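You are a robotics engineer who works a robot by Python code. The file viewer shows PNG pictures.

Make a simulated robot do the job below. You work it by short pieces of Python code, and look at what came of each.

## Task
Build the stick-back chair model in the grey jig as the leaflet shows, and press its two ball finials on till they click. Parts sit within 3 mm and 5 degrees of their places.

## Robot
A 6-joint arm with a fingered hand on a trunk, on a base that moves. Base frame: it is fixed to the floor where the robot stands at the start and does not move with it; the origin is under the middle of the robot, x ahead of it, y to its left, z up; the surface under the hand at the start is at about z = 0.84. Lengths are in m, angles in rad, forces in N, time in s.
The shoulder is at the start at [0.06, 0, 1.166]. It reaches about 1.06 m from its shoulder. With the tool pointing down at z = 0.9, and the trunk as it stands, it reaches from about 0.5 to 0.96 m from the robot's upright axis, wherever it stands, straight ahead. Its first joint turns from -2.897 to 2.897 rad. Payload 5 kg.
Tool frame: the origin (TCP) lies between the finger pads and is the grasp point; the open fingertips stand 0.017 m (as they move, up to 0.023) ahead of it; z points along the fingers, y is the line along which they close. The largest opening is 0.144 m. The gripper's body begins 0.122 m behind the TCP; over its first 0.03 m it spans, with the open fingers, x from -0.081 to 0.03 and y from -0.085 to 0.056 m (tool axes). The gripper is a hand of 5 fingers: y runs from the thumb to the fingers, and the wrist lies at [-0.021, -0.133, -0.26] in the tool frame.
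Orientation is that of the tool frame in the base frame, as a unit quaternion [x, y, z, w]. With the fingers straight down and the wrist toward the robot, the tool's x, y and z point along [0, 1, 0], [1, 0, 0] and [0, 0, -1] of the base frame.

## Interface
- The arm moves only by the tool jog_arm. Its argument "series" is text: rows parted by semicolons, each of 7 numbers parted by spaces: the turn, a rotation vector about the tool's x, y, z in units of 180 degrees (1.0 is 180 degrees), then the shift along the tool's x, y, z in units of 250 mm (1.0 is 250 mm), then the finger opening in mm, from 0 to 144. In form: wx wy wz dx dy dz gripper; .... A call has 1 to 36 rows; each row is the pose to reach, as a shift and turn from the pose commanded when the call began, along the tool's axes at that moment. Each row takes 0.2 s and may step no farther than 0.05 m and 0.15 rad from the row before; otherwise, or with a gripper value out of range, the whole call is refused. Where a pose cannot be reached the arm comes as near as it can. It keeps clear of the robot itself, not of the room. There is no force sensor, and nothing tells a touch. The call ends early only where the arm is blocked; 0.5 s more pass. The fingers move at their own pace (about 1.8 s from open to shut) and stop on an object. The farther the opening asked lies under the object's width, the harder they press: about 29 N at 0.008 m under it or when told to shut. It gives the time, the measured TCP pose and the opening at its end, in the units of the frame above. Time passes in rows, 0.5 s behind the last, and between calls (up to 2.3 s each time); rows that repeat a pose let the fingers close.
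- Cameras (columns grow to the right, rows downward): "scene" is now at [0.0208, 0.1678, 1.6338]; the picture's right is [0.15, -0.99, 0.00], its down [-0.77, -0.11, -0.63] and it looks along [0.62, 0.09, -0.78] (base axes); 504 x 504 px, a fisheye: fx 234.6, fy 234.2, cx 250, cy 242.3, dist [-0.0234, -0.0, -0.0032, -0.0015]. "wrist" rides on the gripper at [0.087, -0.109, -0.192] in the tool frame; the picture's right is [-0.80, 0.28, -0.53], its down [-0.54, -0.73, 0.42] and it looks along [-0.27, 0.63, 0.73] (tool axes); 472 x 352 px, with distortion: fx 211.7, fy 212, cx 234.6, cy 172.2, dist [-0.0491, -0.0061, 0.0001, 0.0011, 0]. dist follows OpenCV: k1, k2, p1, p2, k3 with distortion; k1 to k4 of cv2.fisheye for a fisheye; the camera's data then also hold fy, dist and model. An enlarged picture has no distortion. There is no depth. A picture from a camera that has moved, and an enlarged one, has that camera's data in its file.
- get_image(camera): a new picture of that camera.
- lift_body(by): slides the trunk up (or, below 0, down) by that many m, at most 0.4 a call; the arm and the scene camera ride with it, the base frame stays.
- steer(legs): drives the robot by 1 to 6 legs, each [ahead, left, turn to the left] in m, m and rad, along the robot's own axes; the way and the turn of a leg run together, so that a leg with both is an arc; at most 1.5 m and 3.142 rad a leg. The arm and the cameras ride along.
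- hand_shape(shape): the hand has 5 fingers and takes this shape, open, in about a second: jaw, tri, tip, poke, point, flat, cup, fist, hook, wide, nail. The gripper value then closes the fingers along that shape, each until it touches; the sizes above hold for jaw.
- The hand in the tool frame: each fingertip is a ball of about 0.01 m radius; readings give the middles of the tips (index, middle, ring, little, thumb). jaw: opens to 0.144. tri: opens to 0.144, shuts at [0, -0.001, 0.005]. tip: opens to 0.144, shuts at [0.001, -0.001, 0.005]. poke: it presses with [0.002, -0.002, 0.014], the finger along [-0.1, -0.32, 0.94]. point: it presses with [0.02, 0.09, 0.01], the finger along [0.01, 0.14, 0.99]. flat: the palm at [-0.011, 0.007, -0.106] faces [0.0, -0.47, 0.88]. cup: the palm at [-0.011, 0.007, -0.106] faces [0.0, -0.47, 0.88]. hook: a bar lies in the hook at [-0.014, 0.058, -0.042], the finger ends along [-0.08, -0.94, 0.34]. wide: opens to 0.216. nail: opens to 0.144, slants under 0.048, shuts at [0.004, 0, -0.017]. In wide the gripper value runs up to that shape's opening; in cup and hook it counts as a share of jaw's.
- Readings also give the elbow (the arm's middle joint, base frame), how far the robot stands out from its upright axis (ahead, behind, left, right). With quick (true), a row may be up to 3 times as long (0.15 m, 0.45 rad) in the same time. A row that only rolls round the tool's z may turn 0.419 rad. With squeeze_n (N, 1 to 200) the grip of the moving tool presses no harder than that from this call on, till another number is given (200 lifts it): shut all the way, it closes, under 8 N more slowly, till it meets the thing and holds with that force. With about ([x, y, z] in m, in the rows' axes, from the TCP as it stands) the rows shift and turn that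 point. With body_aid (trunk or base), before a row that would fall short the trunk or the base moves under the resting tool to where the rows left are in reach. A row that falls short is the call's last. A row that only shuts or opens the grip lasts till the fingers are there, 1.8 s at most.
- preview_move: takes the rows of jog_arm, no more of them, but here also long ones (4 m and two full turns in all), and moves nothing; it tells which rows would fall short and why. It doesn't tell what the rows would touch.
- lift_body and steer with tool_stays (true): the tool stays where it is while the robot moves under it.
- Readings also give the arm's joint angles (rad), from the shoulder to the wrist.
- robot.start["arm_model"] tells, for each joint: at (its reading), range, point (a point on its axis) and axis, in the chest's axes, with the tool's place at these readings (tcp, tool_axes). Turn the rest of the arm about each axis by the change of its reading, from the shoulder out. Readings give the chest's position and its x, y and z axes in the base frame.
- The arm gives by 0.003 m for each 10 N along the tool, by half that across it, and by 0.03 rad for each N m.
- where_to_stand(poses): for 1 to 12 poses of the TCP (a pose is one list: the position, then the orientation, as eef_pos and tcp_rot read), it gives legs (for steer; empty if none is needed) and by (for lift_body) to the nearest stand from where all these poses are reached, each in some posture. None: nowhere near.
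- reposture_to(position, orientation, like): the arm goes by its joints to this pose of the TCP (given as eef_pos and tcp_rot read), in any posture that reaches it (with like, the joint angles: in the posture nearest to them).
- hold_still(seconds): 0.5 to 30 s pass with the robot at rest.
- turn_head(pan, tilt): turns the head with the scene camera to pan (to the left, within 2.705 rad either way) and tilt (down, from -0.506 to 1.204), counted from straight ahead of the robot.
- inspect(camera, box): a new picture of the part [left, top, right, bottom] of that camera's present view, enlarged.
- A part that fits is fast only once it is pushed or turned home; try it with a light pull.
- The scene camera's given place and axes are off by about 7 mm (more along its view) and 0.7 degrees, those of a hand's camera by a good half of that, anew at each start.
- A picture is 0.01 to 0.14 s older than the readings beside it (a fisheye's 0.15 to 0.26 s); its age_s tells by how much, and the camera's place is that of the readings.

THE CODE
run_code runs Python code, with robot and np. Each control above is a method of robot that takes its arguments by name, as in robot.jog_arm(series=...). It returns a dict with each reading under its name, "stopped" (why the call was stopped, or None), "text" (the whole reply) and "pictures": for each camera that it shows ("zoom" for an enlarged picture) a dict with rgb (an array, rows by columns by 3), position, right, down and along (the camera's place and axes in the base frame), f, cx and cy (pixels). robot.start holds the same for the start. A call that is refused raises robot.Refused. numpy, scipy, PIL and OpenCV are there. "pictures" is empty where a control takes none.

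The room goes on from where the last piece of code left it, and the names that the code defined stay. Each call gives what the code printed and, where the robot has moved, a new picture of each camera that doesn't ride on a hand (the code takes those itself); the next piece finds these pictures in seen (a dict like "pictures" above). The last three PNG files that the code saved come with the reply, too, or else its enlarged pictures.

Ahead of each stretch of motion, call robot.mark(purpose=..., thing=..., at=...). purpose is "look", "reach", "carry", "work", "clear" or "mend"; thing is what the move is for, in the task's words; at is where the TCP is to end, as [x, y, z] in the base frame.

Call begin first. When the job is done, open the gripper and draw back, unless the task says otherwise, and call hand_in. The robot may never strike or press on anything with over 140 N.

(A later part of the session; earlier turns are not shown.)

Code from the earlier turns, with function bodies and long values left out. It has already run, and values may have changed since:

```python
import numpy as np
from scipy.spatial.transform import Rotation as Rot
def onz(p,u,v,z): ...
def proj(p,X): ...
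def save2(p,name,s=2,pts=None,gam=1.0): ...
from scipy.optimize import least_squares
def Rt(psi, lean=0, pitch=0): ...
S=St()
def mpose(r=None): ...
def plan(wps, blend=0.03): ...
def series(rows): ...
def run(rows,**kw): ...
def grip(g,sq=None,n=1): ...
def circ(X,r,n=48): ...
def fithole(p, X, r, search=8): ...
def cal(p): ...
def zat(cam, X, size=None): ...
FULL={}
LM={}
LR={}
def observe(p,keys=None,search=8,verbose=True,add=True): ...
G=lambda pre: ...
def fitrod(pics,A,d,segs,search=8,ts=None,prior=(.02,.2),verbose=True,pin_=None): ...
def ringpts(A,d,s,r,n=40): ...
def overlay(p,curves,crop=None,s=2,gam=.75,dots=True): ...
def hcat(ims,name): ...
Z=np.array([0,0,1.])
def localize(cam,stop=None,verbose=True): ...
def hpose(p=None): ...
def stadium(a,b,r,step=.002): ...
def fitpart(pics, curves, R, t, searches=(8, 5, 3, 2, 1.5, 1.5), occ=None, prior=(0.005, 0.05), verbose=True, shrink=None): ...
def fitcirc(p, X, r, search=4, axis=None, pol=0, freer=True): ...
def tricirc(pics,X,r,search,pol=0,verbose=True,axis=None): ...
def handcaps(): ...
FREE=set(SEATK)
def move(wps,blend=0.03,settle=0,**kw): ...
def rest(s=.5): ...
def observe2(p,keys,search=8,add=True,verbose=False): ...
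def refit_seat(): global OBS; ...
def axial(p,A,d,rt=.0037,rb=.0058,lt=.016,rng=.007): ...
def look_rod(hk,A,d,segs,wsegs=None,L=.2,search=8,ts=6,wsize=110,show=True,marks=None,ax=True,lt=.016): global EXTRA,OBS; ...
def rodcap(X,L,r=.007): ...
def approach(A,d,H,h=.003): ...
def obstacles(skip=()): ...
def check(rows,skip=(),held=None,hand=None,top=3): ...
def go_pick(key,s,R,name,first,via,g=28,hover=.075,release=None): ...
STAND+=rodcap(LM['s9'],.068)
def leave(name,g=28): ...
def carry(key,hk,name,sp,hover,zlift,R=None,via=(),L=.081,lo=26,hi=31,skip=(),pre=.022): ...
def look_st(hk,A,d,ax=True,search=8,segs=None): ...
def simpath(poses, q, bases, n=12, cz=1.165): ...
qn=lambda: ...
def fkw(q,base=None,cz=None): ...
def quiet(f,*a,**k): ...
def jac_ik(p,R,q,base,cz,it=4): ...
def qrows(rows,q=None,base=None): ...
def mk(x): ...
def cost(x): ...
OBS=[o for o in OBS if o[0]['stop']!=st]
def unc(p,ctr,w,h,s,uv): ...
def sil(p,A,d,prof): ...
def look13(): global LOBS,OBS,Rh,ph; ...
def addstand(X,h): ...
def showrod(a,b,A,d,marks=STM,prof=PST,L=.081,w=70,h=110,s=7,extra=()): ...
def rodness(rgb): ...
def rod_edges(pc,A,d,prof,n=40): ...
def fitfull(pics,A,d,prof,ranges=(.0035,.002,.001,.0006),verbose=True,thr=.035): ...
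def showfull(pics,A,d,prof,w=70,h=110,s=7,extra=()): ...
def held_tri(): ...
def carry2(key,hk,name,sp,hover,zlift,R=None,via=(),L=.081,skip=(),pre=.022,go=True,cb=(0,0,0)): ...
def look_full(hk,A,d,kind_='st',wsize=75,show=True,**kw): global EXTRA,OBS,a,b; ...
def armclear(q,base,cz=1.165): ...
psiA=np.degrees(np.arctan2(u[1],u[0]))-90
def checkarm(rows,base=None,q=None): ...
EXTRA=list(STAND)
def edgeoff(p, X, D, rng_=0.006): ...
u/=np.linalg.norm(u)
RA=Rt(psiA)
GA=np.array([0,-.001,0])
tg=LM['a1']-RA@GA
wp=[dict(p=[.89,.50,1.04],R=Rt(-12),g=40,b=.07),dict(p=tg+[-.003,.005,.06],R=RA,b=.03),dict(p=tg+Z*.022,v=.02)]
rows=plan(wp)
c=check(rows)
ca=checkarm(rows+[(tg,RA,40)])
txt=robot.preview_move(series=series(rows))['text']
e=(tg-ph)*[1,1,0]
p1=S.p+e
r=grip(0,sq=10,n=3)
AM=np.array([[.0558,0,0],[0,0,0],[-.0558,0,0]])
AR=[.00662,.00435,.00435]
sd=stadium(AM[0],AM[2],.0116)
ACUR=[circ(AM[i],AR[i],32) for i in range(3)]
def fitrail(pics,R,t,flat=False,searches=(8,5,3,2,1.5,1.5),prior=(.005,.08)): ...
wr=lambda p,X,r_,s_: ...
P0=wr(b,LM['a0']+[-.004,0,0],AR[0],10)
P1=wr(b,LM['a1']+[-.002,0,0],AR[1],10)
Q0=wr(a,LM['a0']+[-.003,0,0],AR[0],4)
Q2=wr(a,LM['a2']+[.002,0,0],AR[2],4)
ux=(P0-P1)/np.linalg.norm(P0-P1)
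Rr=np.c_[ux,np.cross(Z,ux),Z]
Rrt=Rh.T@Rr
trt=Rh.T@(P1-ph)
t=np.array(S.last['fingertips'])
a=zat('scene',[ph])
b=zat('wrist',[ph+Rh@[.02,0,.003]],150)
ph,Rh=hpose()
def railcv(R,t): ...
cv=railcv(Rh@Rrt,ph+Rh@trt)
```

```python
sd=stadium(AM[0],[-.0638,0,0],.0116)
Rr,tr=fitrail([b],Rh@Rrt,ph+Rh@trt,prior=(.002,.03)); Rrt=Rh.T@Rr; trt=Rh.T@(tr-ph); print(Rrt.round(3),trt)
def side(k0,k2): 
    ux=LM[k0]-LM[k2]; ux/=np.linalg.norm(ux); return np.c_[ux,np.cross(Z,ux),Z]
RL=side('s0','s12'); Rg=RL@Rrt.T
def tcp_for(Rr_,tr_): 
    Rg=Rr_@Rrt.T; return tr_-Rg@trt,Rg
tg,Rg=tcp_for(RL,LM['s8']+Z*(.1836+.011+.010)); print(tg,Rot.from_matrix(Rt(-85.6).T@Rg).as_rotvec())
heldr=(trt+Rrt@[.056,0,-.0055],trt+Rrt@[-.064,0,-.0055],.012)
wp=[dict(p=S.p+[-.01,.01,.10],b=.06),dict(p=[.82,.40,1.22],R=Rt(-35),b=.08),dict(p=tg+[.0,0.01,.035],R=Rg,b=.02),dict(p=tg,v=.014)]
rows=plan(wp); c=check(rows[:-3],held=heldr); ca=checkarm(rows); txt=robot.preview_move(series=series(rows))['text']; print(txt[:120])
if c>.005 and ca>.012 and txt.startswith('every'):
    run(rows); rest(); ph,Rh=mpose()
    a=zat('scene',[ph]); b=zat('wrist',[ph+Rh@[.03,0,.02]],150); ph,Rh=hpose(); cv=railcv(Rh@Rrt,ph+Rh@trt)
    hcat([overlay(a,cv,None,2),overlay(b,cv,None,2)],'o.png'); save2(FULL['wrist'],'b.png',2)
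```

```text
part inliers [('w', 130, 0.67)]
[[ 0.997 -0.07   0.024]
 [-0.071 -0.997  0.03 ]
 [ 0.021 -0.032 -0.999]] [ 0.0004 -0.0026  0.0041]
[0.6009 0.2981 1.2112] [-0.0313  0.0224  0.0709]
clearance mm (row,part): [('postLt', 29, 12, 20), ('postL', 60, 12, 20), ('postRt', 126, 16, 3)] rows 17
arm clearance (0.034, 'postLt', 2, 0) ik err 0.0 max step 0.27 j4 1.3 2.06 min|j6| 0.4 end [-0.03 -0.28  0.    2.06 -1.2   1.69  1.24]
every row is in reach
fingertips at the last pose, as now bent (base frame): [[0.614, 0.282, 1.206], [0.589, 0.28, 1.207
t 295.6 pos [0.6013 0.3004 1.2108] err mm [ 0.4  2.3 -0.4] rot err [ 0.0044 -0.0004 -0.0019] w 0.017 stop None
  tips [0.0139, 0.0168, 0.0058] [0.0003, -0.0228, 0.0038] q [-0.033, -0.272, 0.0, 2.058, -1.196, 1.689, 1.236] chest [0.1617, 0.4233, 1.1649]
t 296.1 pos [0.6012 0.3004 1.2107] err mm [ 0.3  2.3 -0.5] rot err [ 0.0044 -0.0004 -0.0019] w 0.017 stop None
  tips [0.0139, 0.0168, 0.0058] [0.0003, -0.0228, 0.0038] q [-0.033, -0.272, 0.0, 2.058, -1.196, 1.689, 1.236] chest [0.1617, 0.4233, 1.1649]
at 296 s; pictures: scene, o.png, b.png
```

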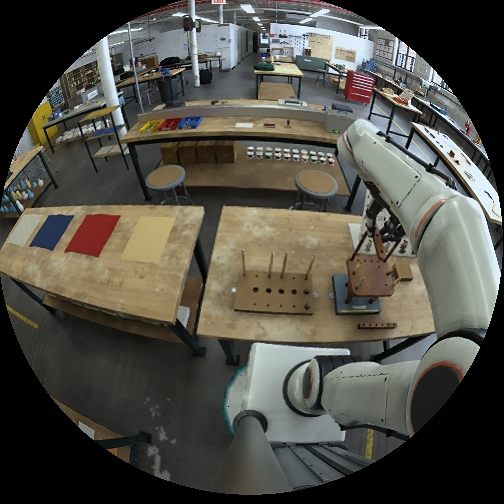

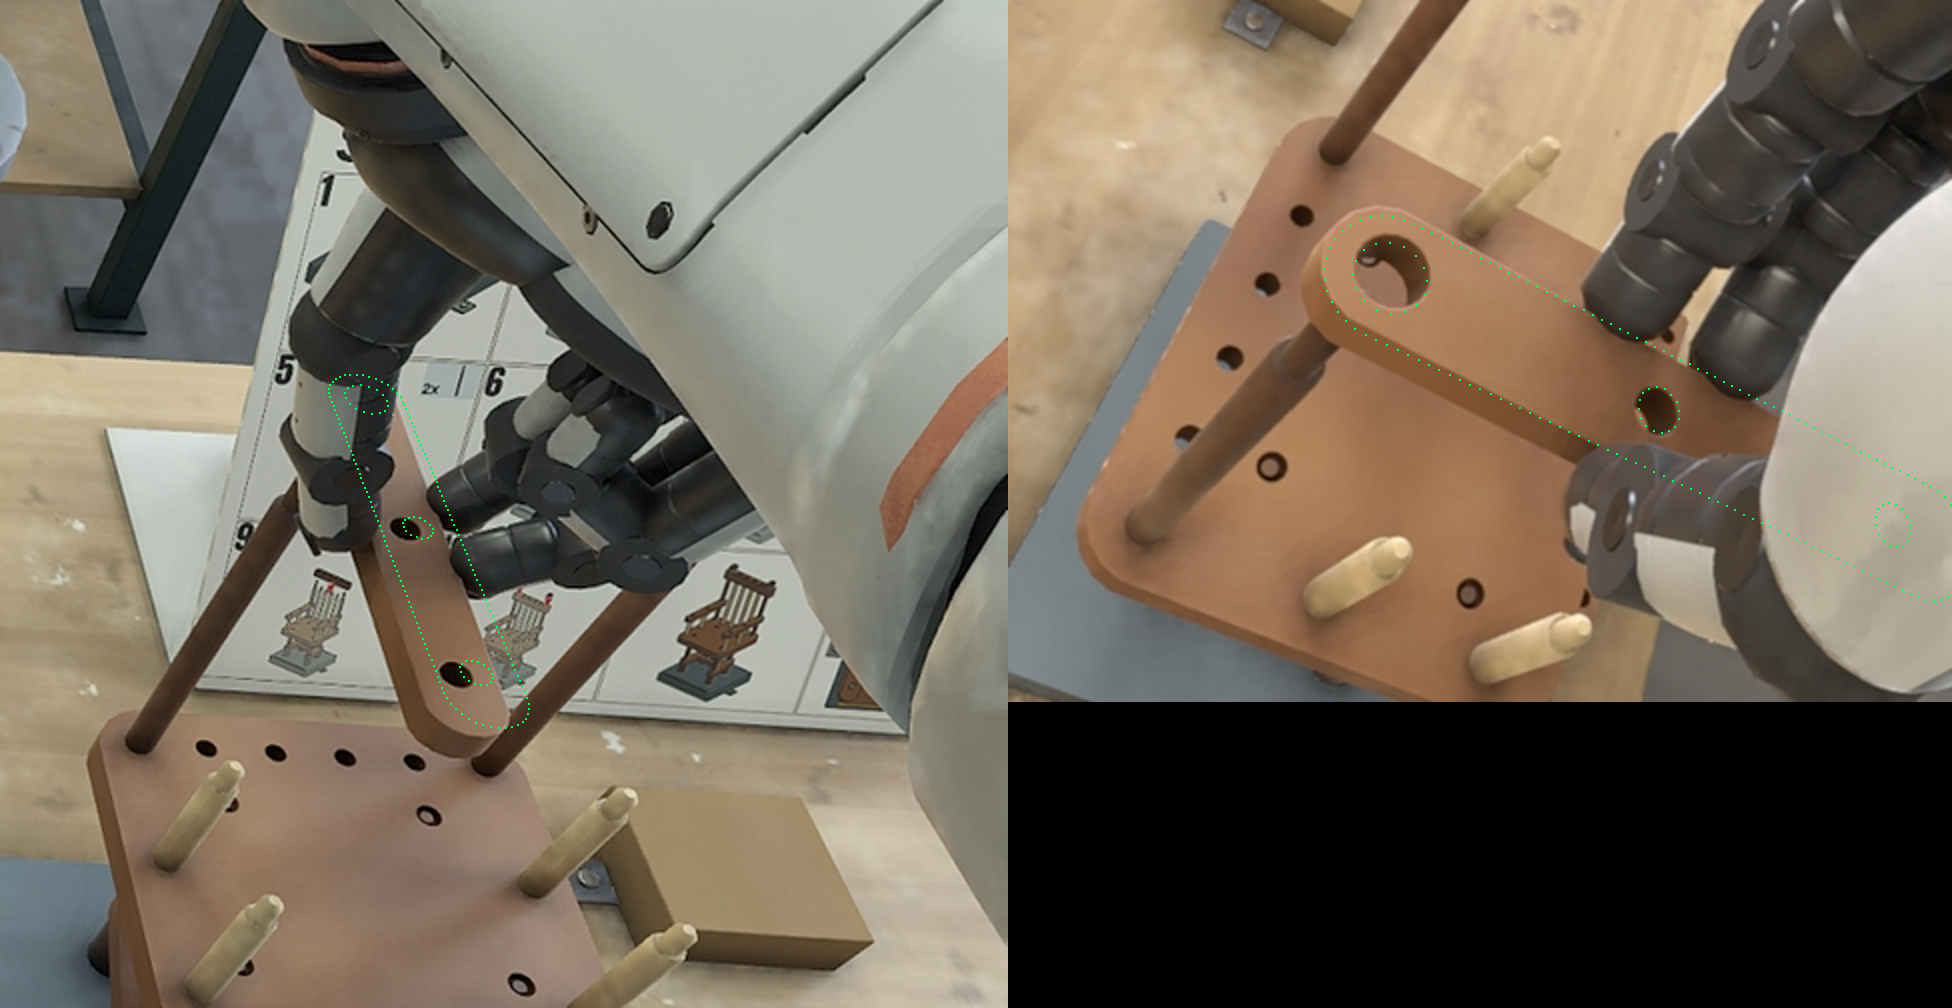

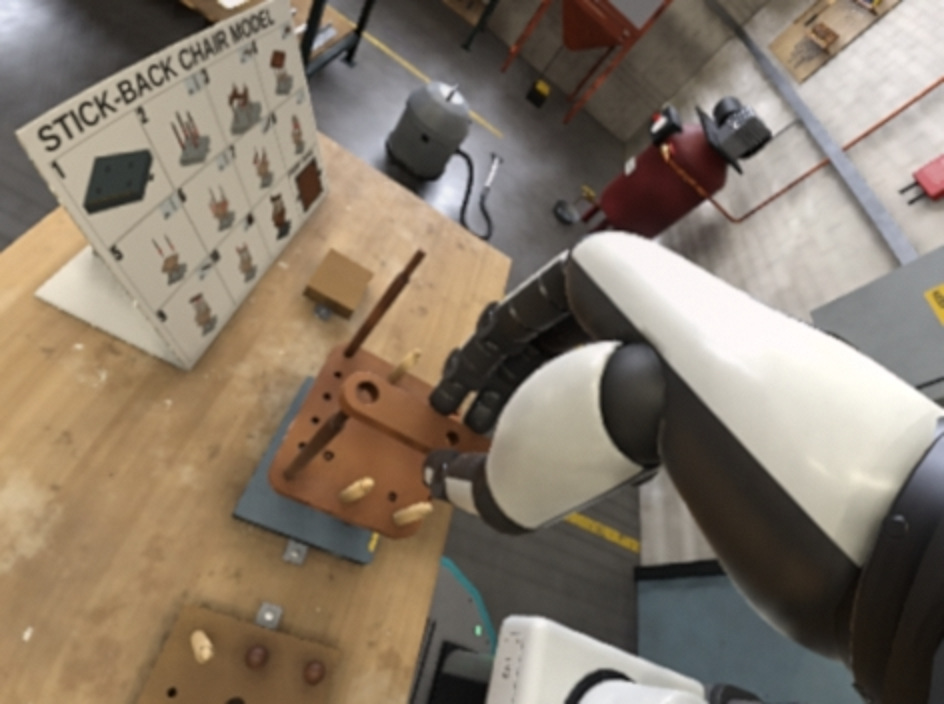

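```python
def loc_seat(extra_s=(),extra_w=(),verbose=True):
    global OBS,EXTRA
    st=S.last['time']; OBS=[o for o in OBS if o[0]['stop']!=st]
    a2=zat('scene',G('s')); b3=zat('wrist',G('s'),190)
    ks=sorted(FREE)+['s6','s7','s10','s11']
    observe(a2,sorted(FREE)+[k for k in LM if k[0]=='c'],search=10,verbose=False); localize('scene',verbose=False)
    for p in (a2,)+tuple(extra_s): observe2(p,ks,3)
    observe2(b3,ks,7); localize('wrist',verbose=False)
    for p in extra_w: observe2(p,ks,3)
    localize('scene',verbose=verbose);localize('wrist',verbose=verbose); return a2,b3
def look_rail(k3,Rr,tr,show=True,search=10):
    global EXTRA,a,b
    EXTRA=list(STAND)+[(tr+Rr@[.056,0,-.005],tr+Rr@[-.064,0,-.005],.015)]
    a=zat('scene',[tr-Z*.02]); b=zat('wrist',[tr+Rr@[.03,0,-.005]],110); loc_seat([a],[b])
    oc=handcaps(); ob=[]
    for it in range(2):
        X=AM@Rr.T+tr; ob=[]
        for p in (a,b):
            for i in range(3):
                if i==0 and p is a and HIDE0: continue
                if p is b and i==2: continue
                h=fitcirc(p,X[i],AR[i],(search if p is a else 1.5*search) if it==0 else 2,Rr[:,2],1)
                if h['inl']>.6 and abs(h['D']-AR[i]*2000)<.8: ob.append((cal(p),i,h['uv'],p['cam']))
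        def f(x):
            Y=(X-tr)@Rot.from_rotvec(x[3:]).as_matrix().T+tr+x[:3]
            return np.r_[np.concatenate([(proj(pc,Y[i])[0]-uv)/.2 for pc,i,uv,_ in ob]),x/np.r_[.005,.005,.005,.04,.04,.04]]
        x=least_squares(f,np.zeros(6),x_scale=.001).x; res=f(x)[:-6]*.2; Rr=Rot.from_rotvec(x[3:]).as_matrix()@Rr; tr=tr+x[:3]
    print('holes',[(o[3][0],o[1]) for o in ob],'res px',res.round(2))
    return Rr,tr
HIDE0=True
def railrep(k3,Rr,tr):
    X=AM@Rr.T+tr; print('hole - seat hole mm',[((X[i]-LM[k])*1000).round(1).tolist() for i,k in enumerate(k3)],'normal deg',np.degrees((side(k3[0],k3[2]).T@Rr[:,2])[:2]).round(2))
def railshow(k3,Rr,tr):
    cv=railcv(Rr,tr)+[sd[::2]@Rr.T+tr-Rr[:,2]*.011]+[ringpts(LM[k],Z,s,r_,16) for k in k3[1:] for s,r_ in [(.0545,.0058),(.0675,.0018)]]+[ringpts(LM[k3[0]],Z,s,r_,16) for s,r_ in [(.149,.0058),(.1836,.0018)]]
    hcat([overlay(a,cv,([tr-Z*.01],220,260),3),overlay(b,cv,None,2)],'o.png')
KL=('s0','s8','s12'); Rr,tr=look_rail(KL,Rh@Rrt,ph+Rh@trt); railrep(KL,Rr,tr)
R2,t2=fitrail([a,b],Rr,tr,searches=(2,1.5,1.5),prior=(.001,.05)); railrep(KL,R2,t2); railshow(KL,R2,t2)
```

```text
loc scene 18 0 [ 0.0011  0.0009 -0.     -0.0007  0.0002 -0.0008] rms 0.09 max 0.26
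 loc wrist 6 0 [-0.      0.0013 -0.0005 -0.0009 -0.0013 -0.0025] rms 0.17 max 0.3
holes [('s', 1), ('s', 2), ('w', 0), ('w', 1)] res px [ 0.8  -0.19  0.4  -0.16  0.29 -0.09 -0.66  0.67]
hole - seat hole mm [[-0.5, -0.1, 202.4], [-0.7, 1.8, 201.7], [-0.8, 3.6, 201.0]] normal deg [-0.75 -0.01]
part inliers [('s', 166, 0.69), ('w', 135, 0.44)]
hole - seat hole mm [[-0.6, -0.1, 202.6], [-0.7, 1.9, 201.7], [-0.9, 3.8, 200.8]] normal deg [-0.94  0.59]
at 296 s; pictures: o.png
```

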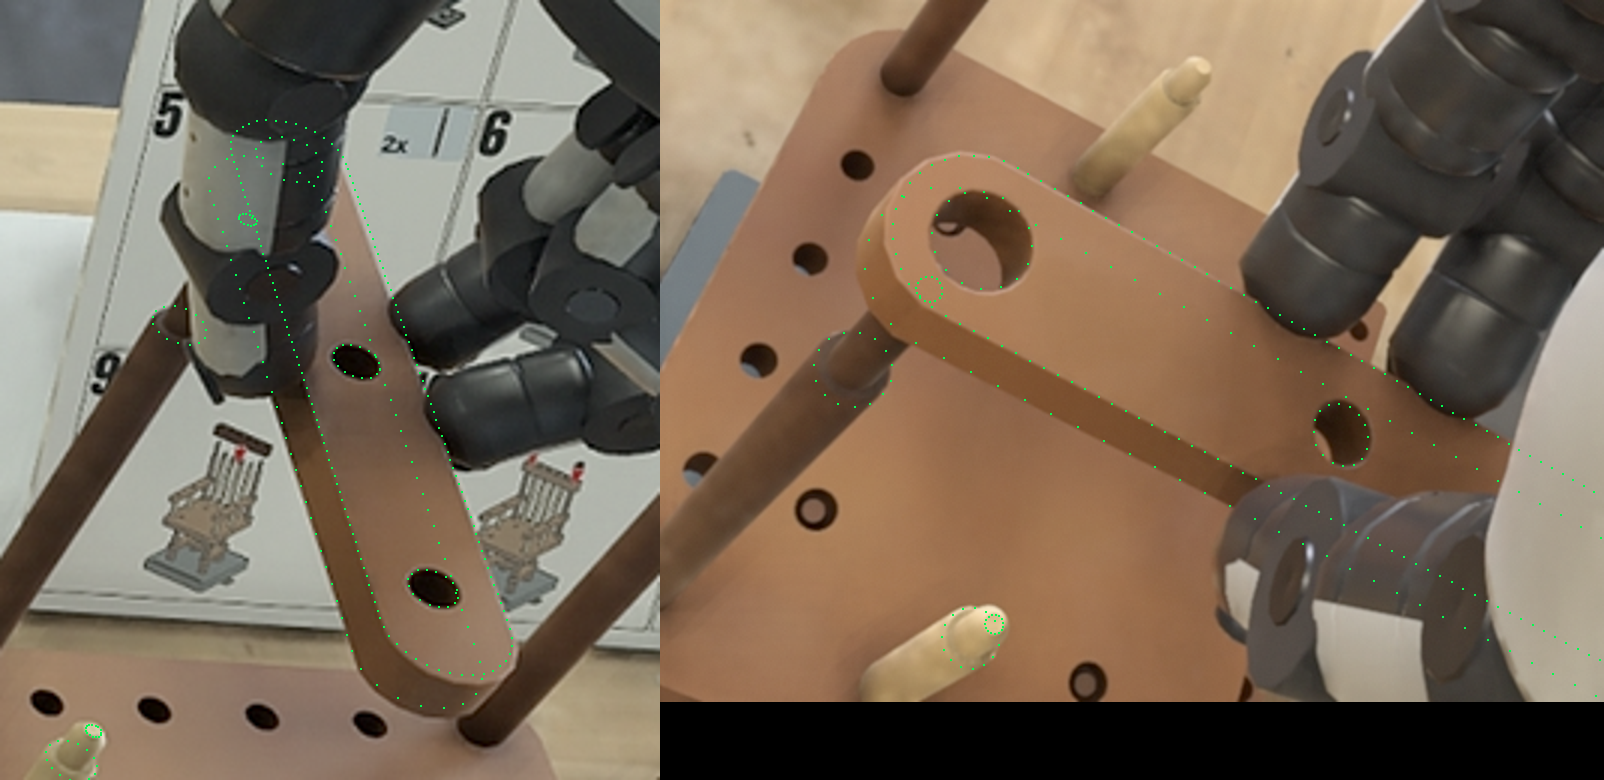

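```python
Rr,tr=R2,t2
def fitpost(k,pics,segs): 
    A_,d_,ms=fitrod(pics,LM[k],Z,segs,search=3,ts=2,prior=(.002,.02)); print('post foot/shoulder off mm',((A_-LM[k])*1000).round(2),((A_+d_*.149-LM[k])*1000).round(2)); return A_,d_
bp=zat('wrist',[LM['s0']+Z*.1],90); ap=zat('scene',[LM['s0']+Z*.08]); PA,PD=fitpost('s0',[ap,bp],[(.01,.14,.0058)])
def rail_to(k3,Rr,tr,h,PA,PD):
    # commanded pose that sets the rail level, big hole on the post, top face h above the seat
    X0=PA+PD*(h-.0055)+Z*.0055; ux=(X0-LM[k3[2]])*[1,1,0]; ux/=np.linalg.norm(ux); Rg=np.c_[ux,np.cross(Z,ux),Z]; tg=X0-ux*.0558
    Q=Rg@Rr.T; ph,Rh=hpose(); return S.p+(tg+Q@(ph-tr)-ph),Q@S.R
ph,Rh=hpose(); Rrt=Rh.T@Rr; trt=Rh.T@(tr-ph)
p1,R1=rail_to(KL,Rr,tr,.165,PA,PD); print((p1-S.p)*1000)
move([dict(p=np.r_[p1[:2],S.p[2]-.005],R=R1,v=.004,b=.002),dict(p=p1,v=.008)]); rest()
ph,Rh=mpose(); Rr,tr=look_rail(KL,Rh@Rrt,ph+Rh@trt,search=6); railrep(KL,Rr,tr); railshow(KL,Rr,tr)
```

```text
rod [0.6572 0.3044 1.0024] tilt deg [0.15 0.04] res mm [-0.  0.  0.  0.] [s dD-0.0 in0.95 off-0.5,-0.2] [w dD+0.1 in0.92 off0.5,1.9]
post foot/shoulder off mm [ 0.05 -0.47  0.  ] [  0.43  -0.37 149.  ]
[  1.3291  -2.0983 -36.7107]
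t 298.2 pos [0.602  0.2985 1.1758] err mm [-0.3  2.5  1.3] rot err [ 0.0033 -0.0031 -0.0019] w 0.0163 stop None
  tips [0.0125, 0.0156, 0.0064] [0.0003, -0.0228, 0.0038] q [-0.017, -0.255, 0.0, 2.128, -1.152, 1.571, 1.295] chest [0.1617, 0.4232, 1.1649]
t 298.7 pos [0.6021 0.2987 1.176 ] err mm [-0.2  2.7  1.5] rot err [ 0.0033 -0.0031 -0.0019] w 0.0163 stop None
  tips [0.0125, 0.0156, 0.0064] [0.0003, -0.0228, 0.0038] q [-0.017, -0.255, 0.0, 2.128, -1.154, 1.571, 1.295] chest [0.1617, 0.4233, 1.1649]
 loc scene 11 0 [ 0.0009  0.0009  0.     -0.0006  0.0006 -0.0004] rms 0.09 max 0.2
 loc wrist 7 0 [ 0.0006  0.0023 -0.0005 -0.001  -0.001  -0.0039] rms 0.18 max 0.33
holes [('s', 1), ('s', 2), ('w', 0), ('w', 1)] res px [ 0.56 -0.17  0.39 -0.01  0.06 -0.18 -0.36  0.6 ]
hole - seat hole mm [[0.5, 1.3, 166.0], [0.6, -0.2, 165.6], [0.7, -1.6, 165.3]] normal deg [-0.35 -0.03]
at 299 s; pictures: scene, o.png
```

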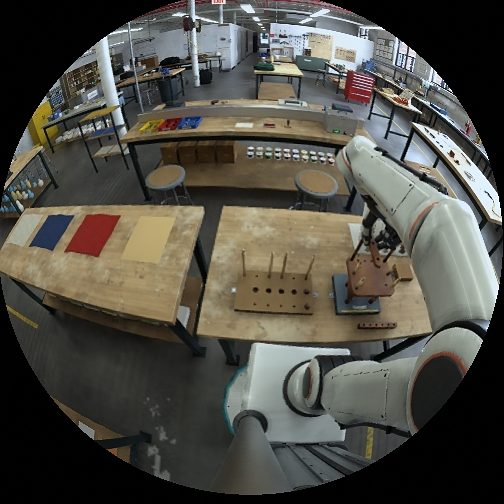

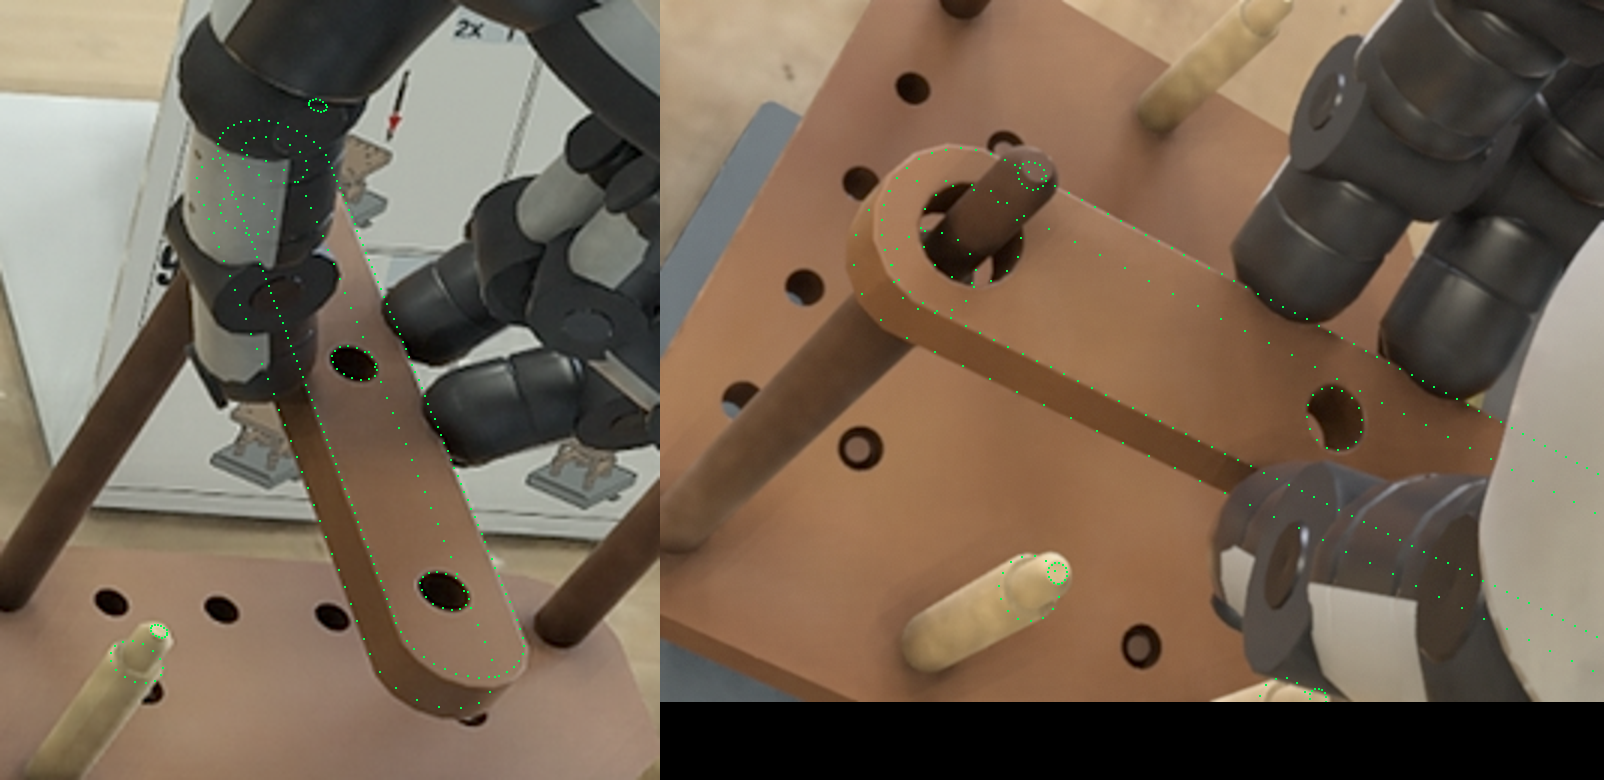

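```python
ph,Rh=hpose(); Rrt=Rh.T@Rr; trt=Rh.T@(tr-ph)
p1,R1=rail_to(KL,Rr,tr,.162,PA,PD); print((p1-S.p)*1000)
move([dict(p=p1,R=R1,v=.003)]); rest()
ph,Rh=mpose(); Rr,tr=look_rail(KL,Rh@Rrt,ph+Rh@trt,search=6); railrep(KL,Rr,tr); railshow(KL,Rr,tr)
bp=zat('wrist',[LM['s0']+Z*.12],90); ap=zat('scene',[LM['s0']+Z*.08]); PA,PD=fitpost('s0',[ap,bp],[(.01,.13,.0058)])
```

```text
[-0.2251  0.0072 -3.6152]
t 299.9 pos [0.6034 0.2976 1.1697] err mm [ 1.3  1.6 -1.1] rot err [ 0.0022 -0.0034  0.0014] w 0.0178 stop None
  tips [0.0125, 0.0156, 0.0064] [0.0003, -0.0228, 0.0038] q [-0.021, -0.234, 0.0, 2.121, -1.161, 1.592, 1.316] chest [0.1618, 0.4233, 1.1649]
t 300.4 pos [0.6033 0.2976 1.1697] err mm [ 1.2  1.6 -1.1] rot err [ 0.0022 -0.0034  0.0014] w 0.0178 stop None
  tips [0.0125, 0.0156, 0.0064] [0.0003, -0.0228, 0.0038] q [-0.021, -0.234, 0.0, 2.121, -1.161, 1.592, 1.316] chest [0.1618, 0.4233, 1.1649]
 loc scene 10 0 [ 0.0008  0.0008  0.0001 -0.0007  0.0006 -0.0005] rms 0.09 max 0.22
 loc wrist 5 0 [-0.0011  0.0019 -0.0007 -0.0012 -0.002  -0.0033] rms 0.14 max 0.33
holes [('s', 1), ('s', 2), ('w', 0), ('w', 1)] res px [ 0.65 -0.17  0.35 -0.01  0.04 -0.17 -0.34  0.61]
hole - seat hole mm [[1.0, -0.7, 160.5], [0.9, -0.4, 162.0], [0.9, -0.1, 163.5]] normal deg [ 1.53 -0.1 ]
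rod [0.657  0.3044 1.0024] tilt deg [0.12 0.09] res mm [-0.  0.  0.  0.] [s dD-0.1 in0.98 off-0.6,-0.3] [w dD+0.1 in0.87 off0.3,1.2]
post foot/shoulder off mm [-0.06 -0.45  0.  ] [  0.26  -0.23 149.  ]
at 300 s; pictures: scene, o.png
```

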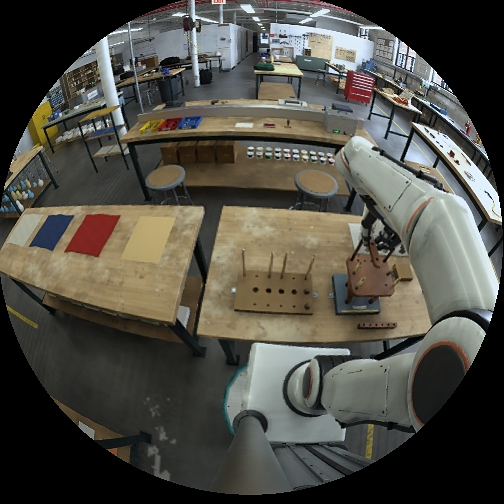

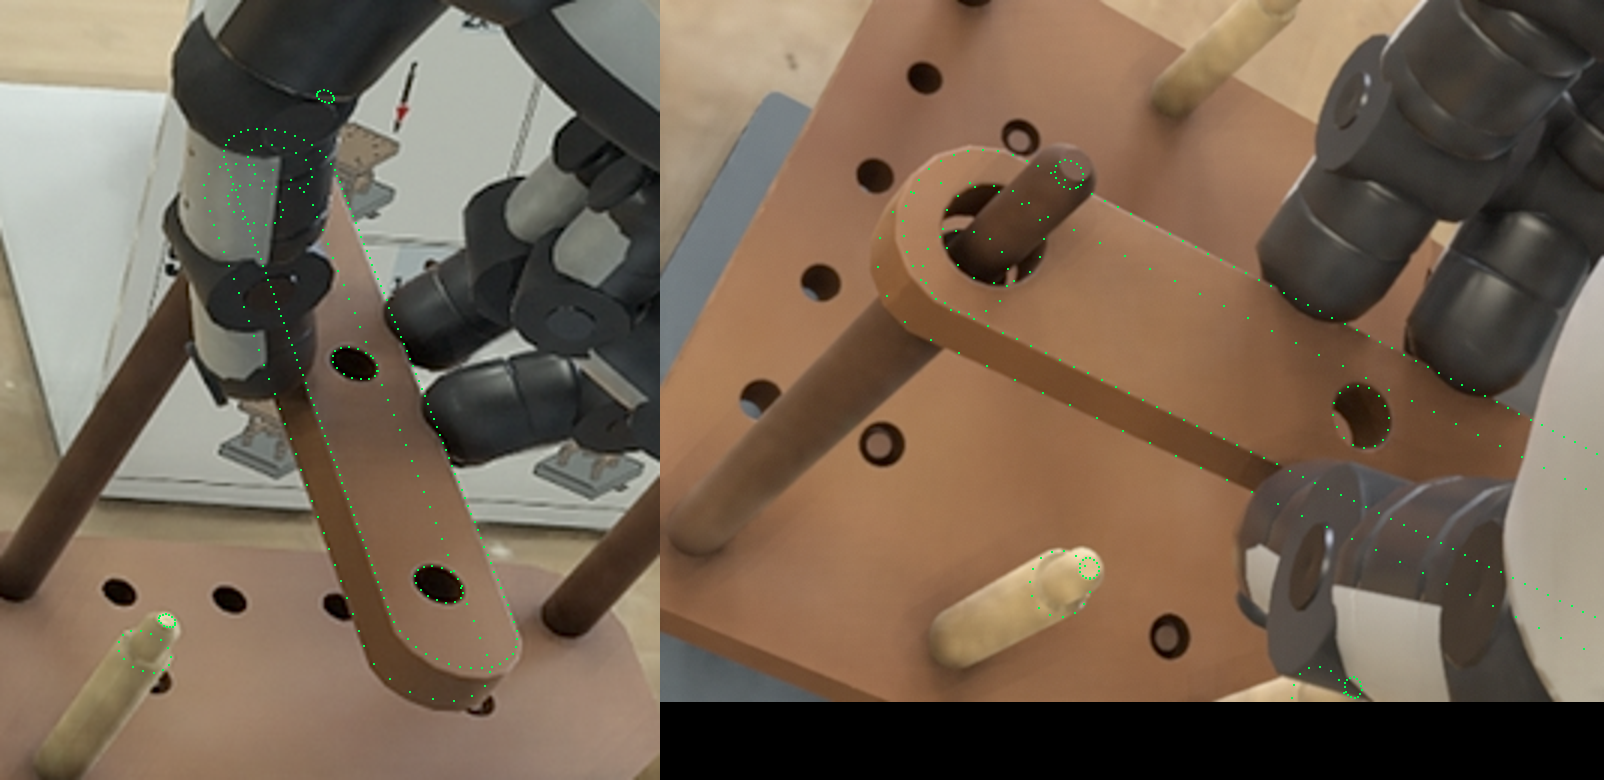

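```python
ph,Rh=hpose(); print((Rh.T@Rr).round(4),Rh.T@(tr-ph),'\nprev',Rrt.round(4),trt)
Xp=ph+(AM@Rrt.T+trt)@Rh.T; Xn=AM@Rr.T+tr; print(proj(cal(b),Xp)-proj(cal(b),Xn), proj(cal(a),Xp)-proj(cal(a),Xn))
print('prev in-hand pose gives'); railrep(KL,Rh@Rrt,ph+Rh@trt)
for rep_ in range(3):
    a=zat('scene',[tr-Z*.02+np.array([0,.002*rep_,0])]); print([ (fitcirc(a,Xn[i],AR[i],2,Rr[:,2],1)['d'], fithole(cal(a),Xn[i],AR[i],2)['d'].round(2)) for i in (1,2)])
bz=zat('wrist',[Xn[0]],60); 
tp=PA+PD*.1836; h=fitcirc(bz,tp,.0019,3,None,-1); print('post top',h, 'hole',fitcirc(bz,Xn[0],AR[0],2,Rr[:,2],1))
hcat([overlay(bz,[circ(Xn[0],AR[0],40),circ(Xn[0]-Z*.011,AR[0],40),ringpts(PA,PD,.149,.0058,40),ringpts(PA,PD,.1836,.0019,20),sil(bz,PA,PD,[(.10,.149,.0058),(.149,.18,.00365)])],None,3,gam=.5)],'o.png')
```

```text
[[ 0.9977 -0.0608  0.03  ]
 [-0.0615 -0.9979  0.0225]
 [ 0.0286 -0.0243 -0.9993]] [ 0.0004 -0.0029  0.0047] 
prev [[ 0.998  -0.0626  0.0043]
 [-0.0627 -0.9978  0.0216]
 [ 0.003  -0.0219 -0.9998]] [ 0.0001 -0.003   0.0052]
[[ 1.783  -0.3277]
 [-0.3351  1.0785]
 [-3.5877  1.5945]] [[ 0.4348 -0.7083]
 [-0.3833  0.8112]
 [-1.4039  2.2462]]
prev in-hand pose gives
hole - seat hole mm [[0.7, -0.5, 161.4], [0.7, -0.3, 161.5], [0.7, -0.2, 161.5]] normal deg [0.07 0.05]
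[(array([-0.66,  0.17]), array([-0.57,  0.17])), (array([-0.35,  0.  ]), array([-0.24,  0.01]))]
[(array([-0.87,  0.05]), array([-0.79,  0.04])), (array([-0.69, -0.24]), array([-0.58, -0.23]))]
[(array([-0.75,  0.03]), array([-0.69,  0.03])), (array([-0.61, -0.28]), array([-0.47, -0.28]))]
post top {'uv': array([312.8236, 118.4745]), 'd': array([ 6.9 , -3.81]), 'D': np.float64(3.71), 'inl': 0.46} hole {'uv': array([239.0439, 179.6975]), 'd': array([0.55, 0.58]), 'D': np.float64(13.72), 'inl': 0.6}
at 300 s; pictures: o.png
```

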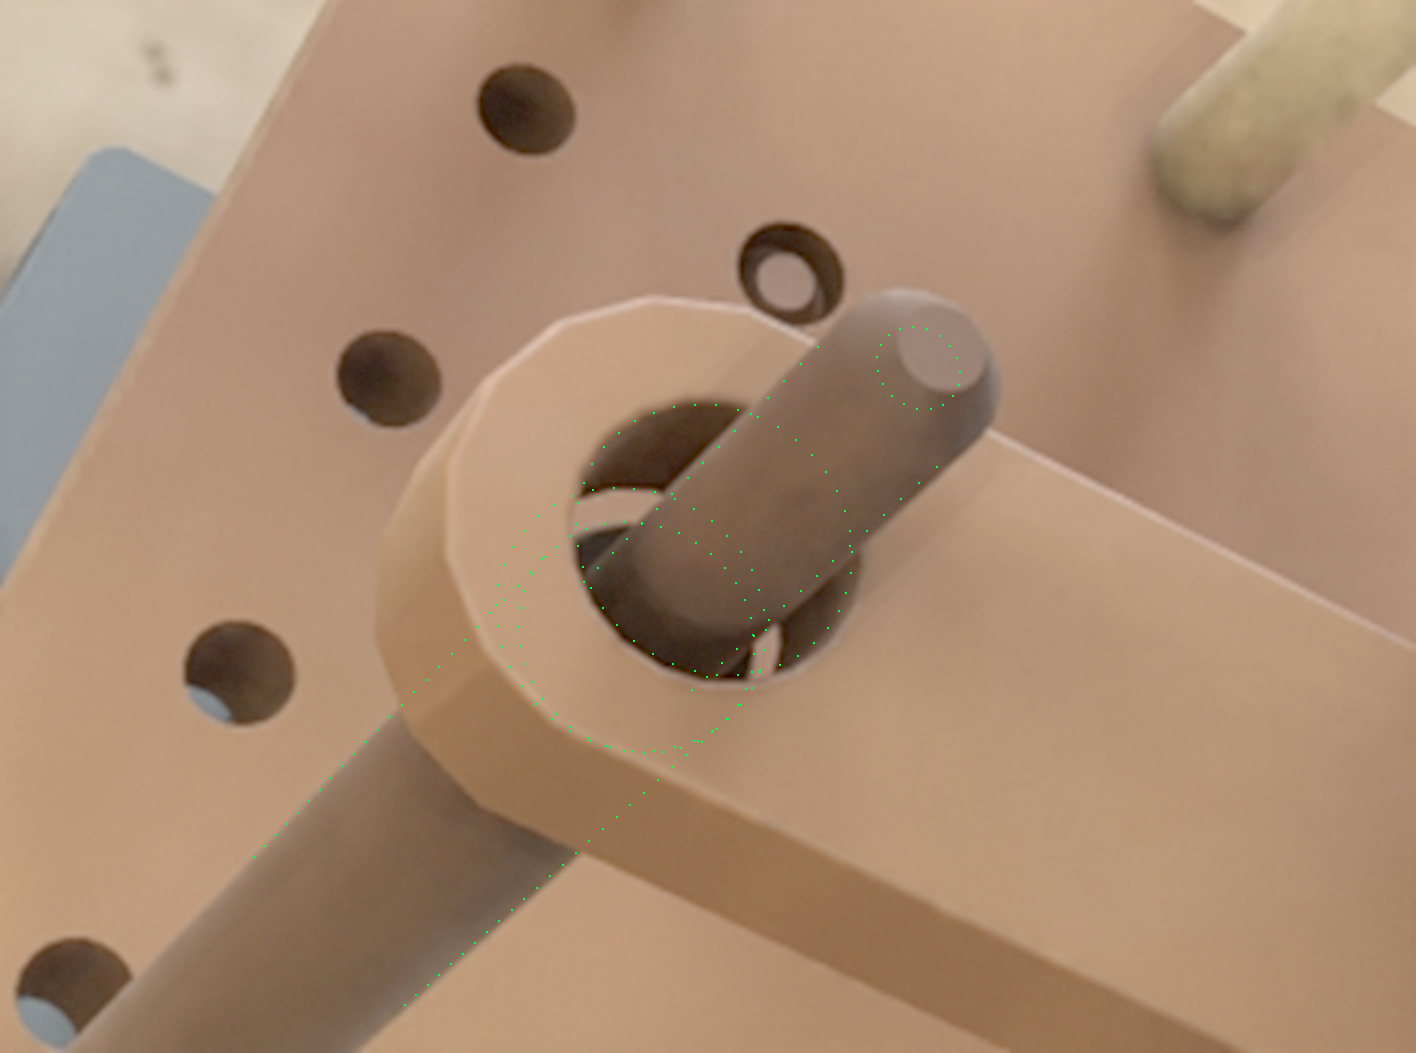

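```python
p1=S.p+[-.0003,.0005,0]
move([dict(p=p1-Z*.0005,v=.001,b=0),dict(p=p1-Z*.006,v=.002)]); rest()
ph,Rh=mpose(); Rr,tr=look_rail(KL,Rh@Rrt,ph+Rh@trt,search=6); railrep(KL,Rr,tr)
ph,Rh=hpose(); railrep(KL,Rh@Rrt,ph+Rh@trt); Xn=AM@Rr.T+tr
bz=zat('wrist',[Xn[0]],60); hcat([overlay(bz,[circ(Xn[0],AR[0],40),ringpts(PA,PD,.149,.0058,40),ringpts(PA,PD,.1836,.0019,20)],None,2,gam=.5)],'o.png')
```

```text
t 301.6 pos [0.6014 0.2981 1.1654] err mm [-0.4  1.6  0.6] rot err [ 0.0042 -0.0034  0.0014] w 0.0178 stop None
  tips [0.0125, 0.0156, 0.0064] [0.0003, -0.0228, 0.0038] q [-0.021, -0.232, 0.0, 2.133, -1.157, 1.578, 1.33] chest [0.1618, 0.4233, 1.1649]
t 302.1 pos [0.6018 0.2984 1.1659] err mm [0.  1.9 1.1] rot err [ 0.0022 -0.0034  0.0014] w 0.0178 stop None
  tips [0.0125, 0.0156, 0.0064] [0.0003, -0.0228, 0.0038] q [-0.023, -0.23, 0.0, 2.131, -1.157, 1.578, 1.33] chest [0.1618, 0.4233, 1.1649]
 loc scene 10 0 [ 0.0008  0.0008  0.0001 -0.0007  0.0006 -0.0004] rms 0.09 max 0.22
 loc wrist 6 0 [ 0.0001  0.002  -0.0002 -0.0011 -0.0007 -0.0032] rms 0.12 max 0.28
holes [('s', 1), ('s', 2), ('w', 0), ('w', 1)] res px [ 0.62 -0.18  0.44 -0.05  0.1  -0.19 -0.42  0.67]
hole - seat hole mm [[1.0, -0.4, 155.2], [1.0, -0.1, 156.7], [0.9, 0.2, 158.3]] normal deg [ 1.61 -0.1 ]
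hole - seat hole mm [[0.8, -0.2, 156.2], [0.8, -0.0, 156.3], [0.7, 0.1, 156.4]] normal deg [0.1  0.04]
at 302 s; pictures: scene, o.png
```

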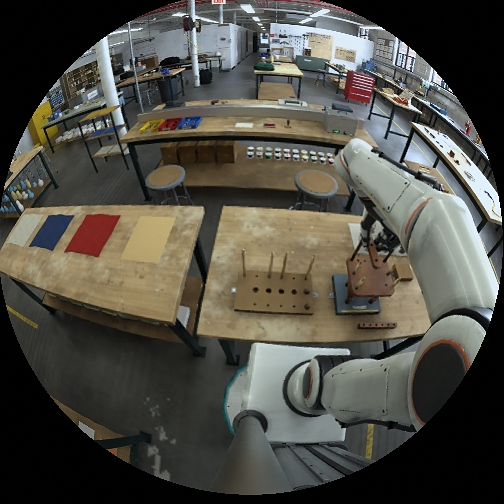

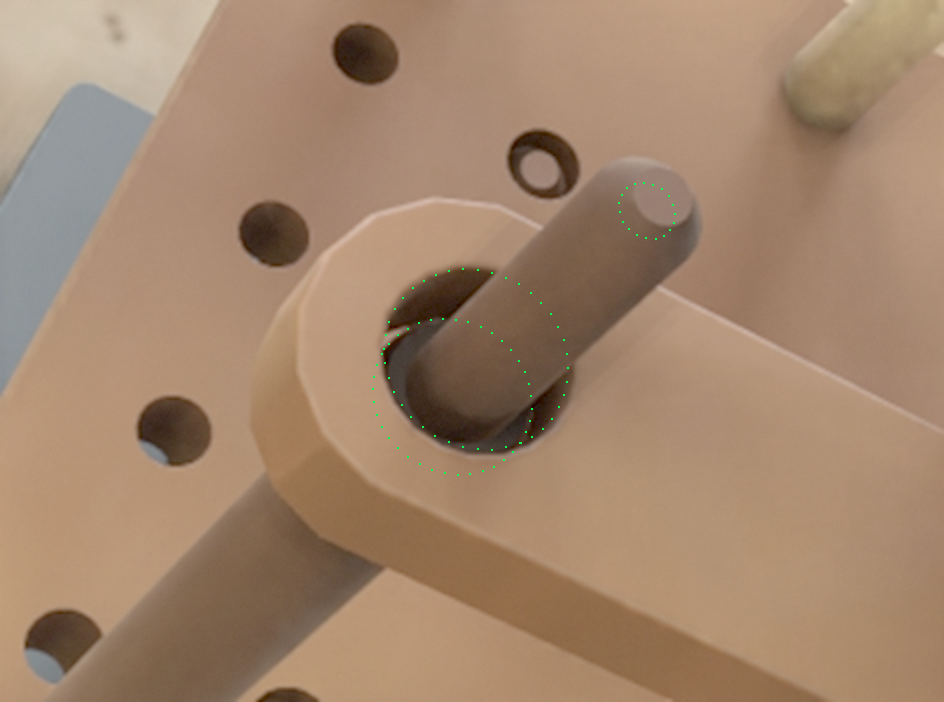

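```python
p1=S.p+[-.0005,0,-(.1565-.083)]; rows=plan([dict(p=p1,v=.012)]); check([(p1-Z*.018,S.R,0)])
run(rows); rest()
ph,Rh=mpose(); Rr,tr=look_rail(KL,Rh@Rrt,ph+Rh@trt,search=6); railrep(KL,Rr,tr)
ph,Rh=hpose(); railrep(KL,Rh@Rrt,ph+Rh@trt); railshow(KL,Rr,tr)
```

```text
clearance mm (row,part): [('stLMt', 6, 0, 0), ('stLM', 8, 0, 0), ('postLt', 30, 0, 19)] rows 1
t 303.8 pos [0.6031 0.2981 1.0923] err mm [1.8 1.6 1. ] rot err [ 0.0022 -0.0015 -0.0007] w 0.0178 stop None
  tips [0.0125, 0.0156, 0.0064] [0.0003, -0.0228, 0.0038] q [-0.024, -0.157, 0.0, 2.251, -1.129, 1.393, 1.536] chest [0.1619, 0.4233, 1.1649]
t 304.3 pos [0.603  0.2982 1.0925] err mm [1.7 1.7 1.2] rot err [ 0.0022 -0.0034  0.0014] w 0.0178 stop None
  tips [0.0125, 0.0156, 0.0064] [0.0003, -0.0228, 0.0038] q [-0.024, -0.157, 0.0, 2.251, -1.127, 1.393, 1.536] chest [0.1618, 0.4233, 1.1649]
 loc scene 4 0 [ 0.0007  0.0007  0.0001 -0.0005  0.001   0.0002] rms 0.1 max 0.19
 loc wrist 1 0 [-0.0003  0.0027 -0.     -0.0021 -0.0002 -0.0005] rms 0.05 max 0.07
holes [('s', 1), ('s', 2), ('w', 1)] res px [-0.02  0.01  0.    0.    0.01 -0.01]
hole - seat hole mm [[1.0, 0.5, 81.8], [1.0, 0.7, 83.5], [1.0, 1.0, 85.1]] normal deg [ 1.73 -0.1 ]
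hole - seat hole mm [[0.7, 0.5, 82.6], [0.7, 0.9, 82.6], [0.6, 1.2, 82.7]] normal deg [0.05 0.08]
at 304 s; pictures: scene, o.png
```

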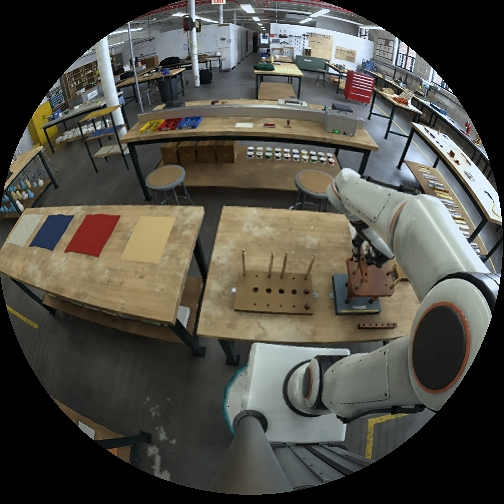

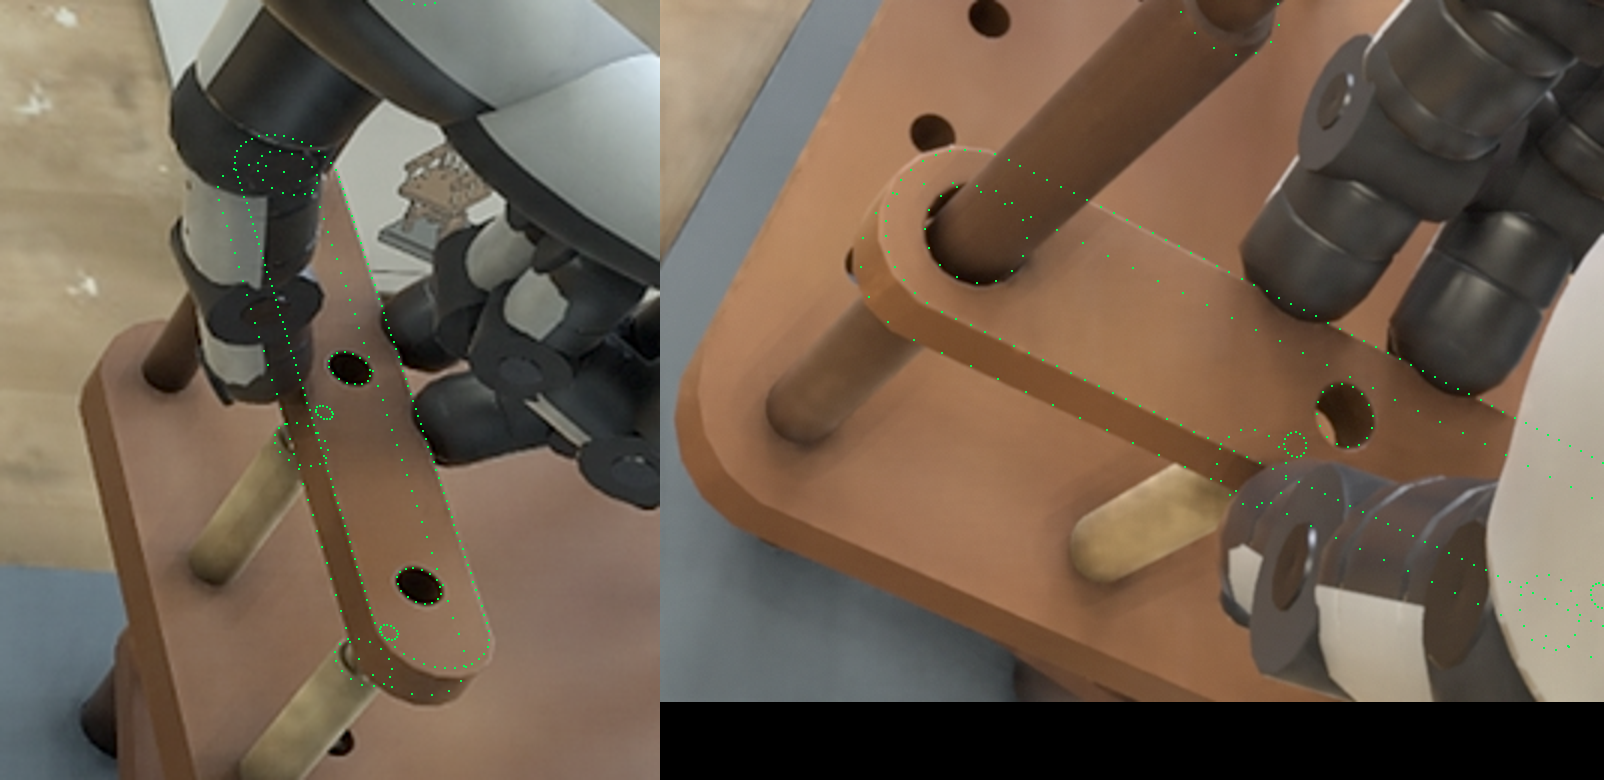

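```python
p1=S.p+[-.0007,-.0007,0]
move([dict(p=p1-Z*.003,v=.003,b=0),dict(p=p1-Z*.009,v=.003,b=0),dict(p=p1-Z*.0178,v=.004)]); rest()
ph,Rh=mpose(); EXTRA=list(STAND); a=zat('scene',[LM['s8']+Z*.06]); b=zat('wrist',[ph+Rh@[.03,0,.01]],110); loc_seat([a],[b]); ph,Rh=hpose(); railrep(KL,Rh@Rrt,ph+Rh@trt); railshow(KL,RL,LM['s8']+Z*.0655)
```

```text
t 305.8 pos [0.6025 0.296  1.0762] err mm [1.9 0.2 2.7] rot err [ 0.0022 -0.0054  0.0014] w 0.0165 stop None
  tips [0.0122, 0.0164, 0.0065] [0.0014, -0.0225, 0.0038] q [-0.019, -0.138, 0.0, 2.278, -1.127, 1.346, 1.583] chest [0.1616, 0.4234, 1.1651]
t 306.3 pos [0.6024 0.2959 1.0762] err mm [1.8 0.1 2.7] rot err [ 0.0022 -0.0054  0.0014] w 0.0165 stop None
  tips [0.0122, 0.0164, 0.0065] [0.0014, -0.0225, 0.0038] q [-0.019, -0.138, 0.0, 2.278, -1.127, 1.344, 1.583] chest [0.1616, 0.4233, 1.165]
 loc scene 4 0 [ 0.0007  0.0008  0.0003 -0.0008  0.0008 -0.0005] rms 0.16 max 0.31
 loc wrist 5 0 [-0.0007  0.0014 -0.0002 -0.0009 -0.0005 -0.0002] rms 0.12 max 0.22
hole - seat hole mm [[0.0, -1.4, 66.4], [-0.0, -1.1, 66.3], [-0.1, -0.9, 66.2]] normal deg [-0.12  0.11]
at 306 s; pictures: scene, o.png
```

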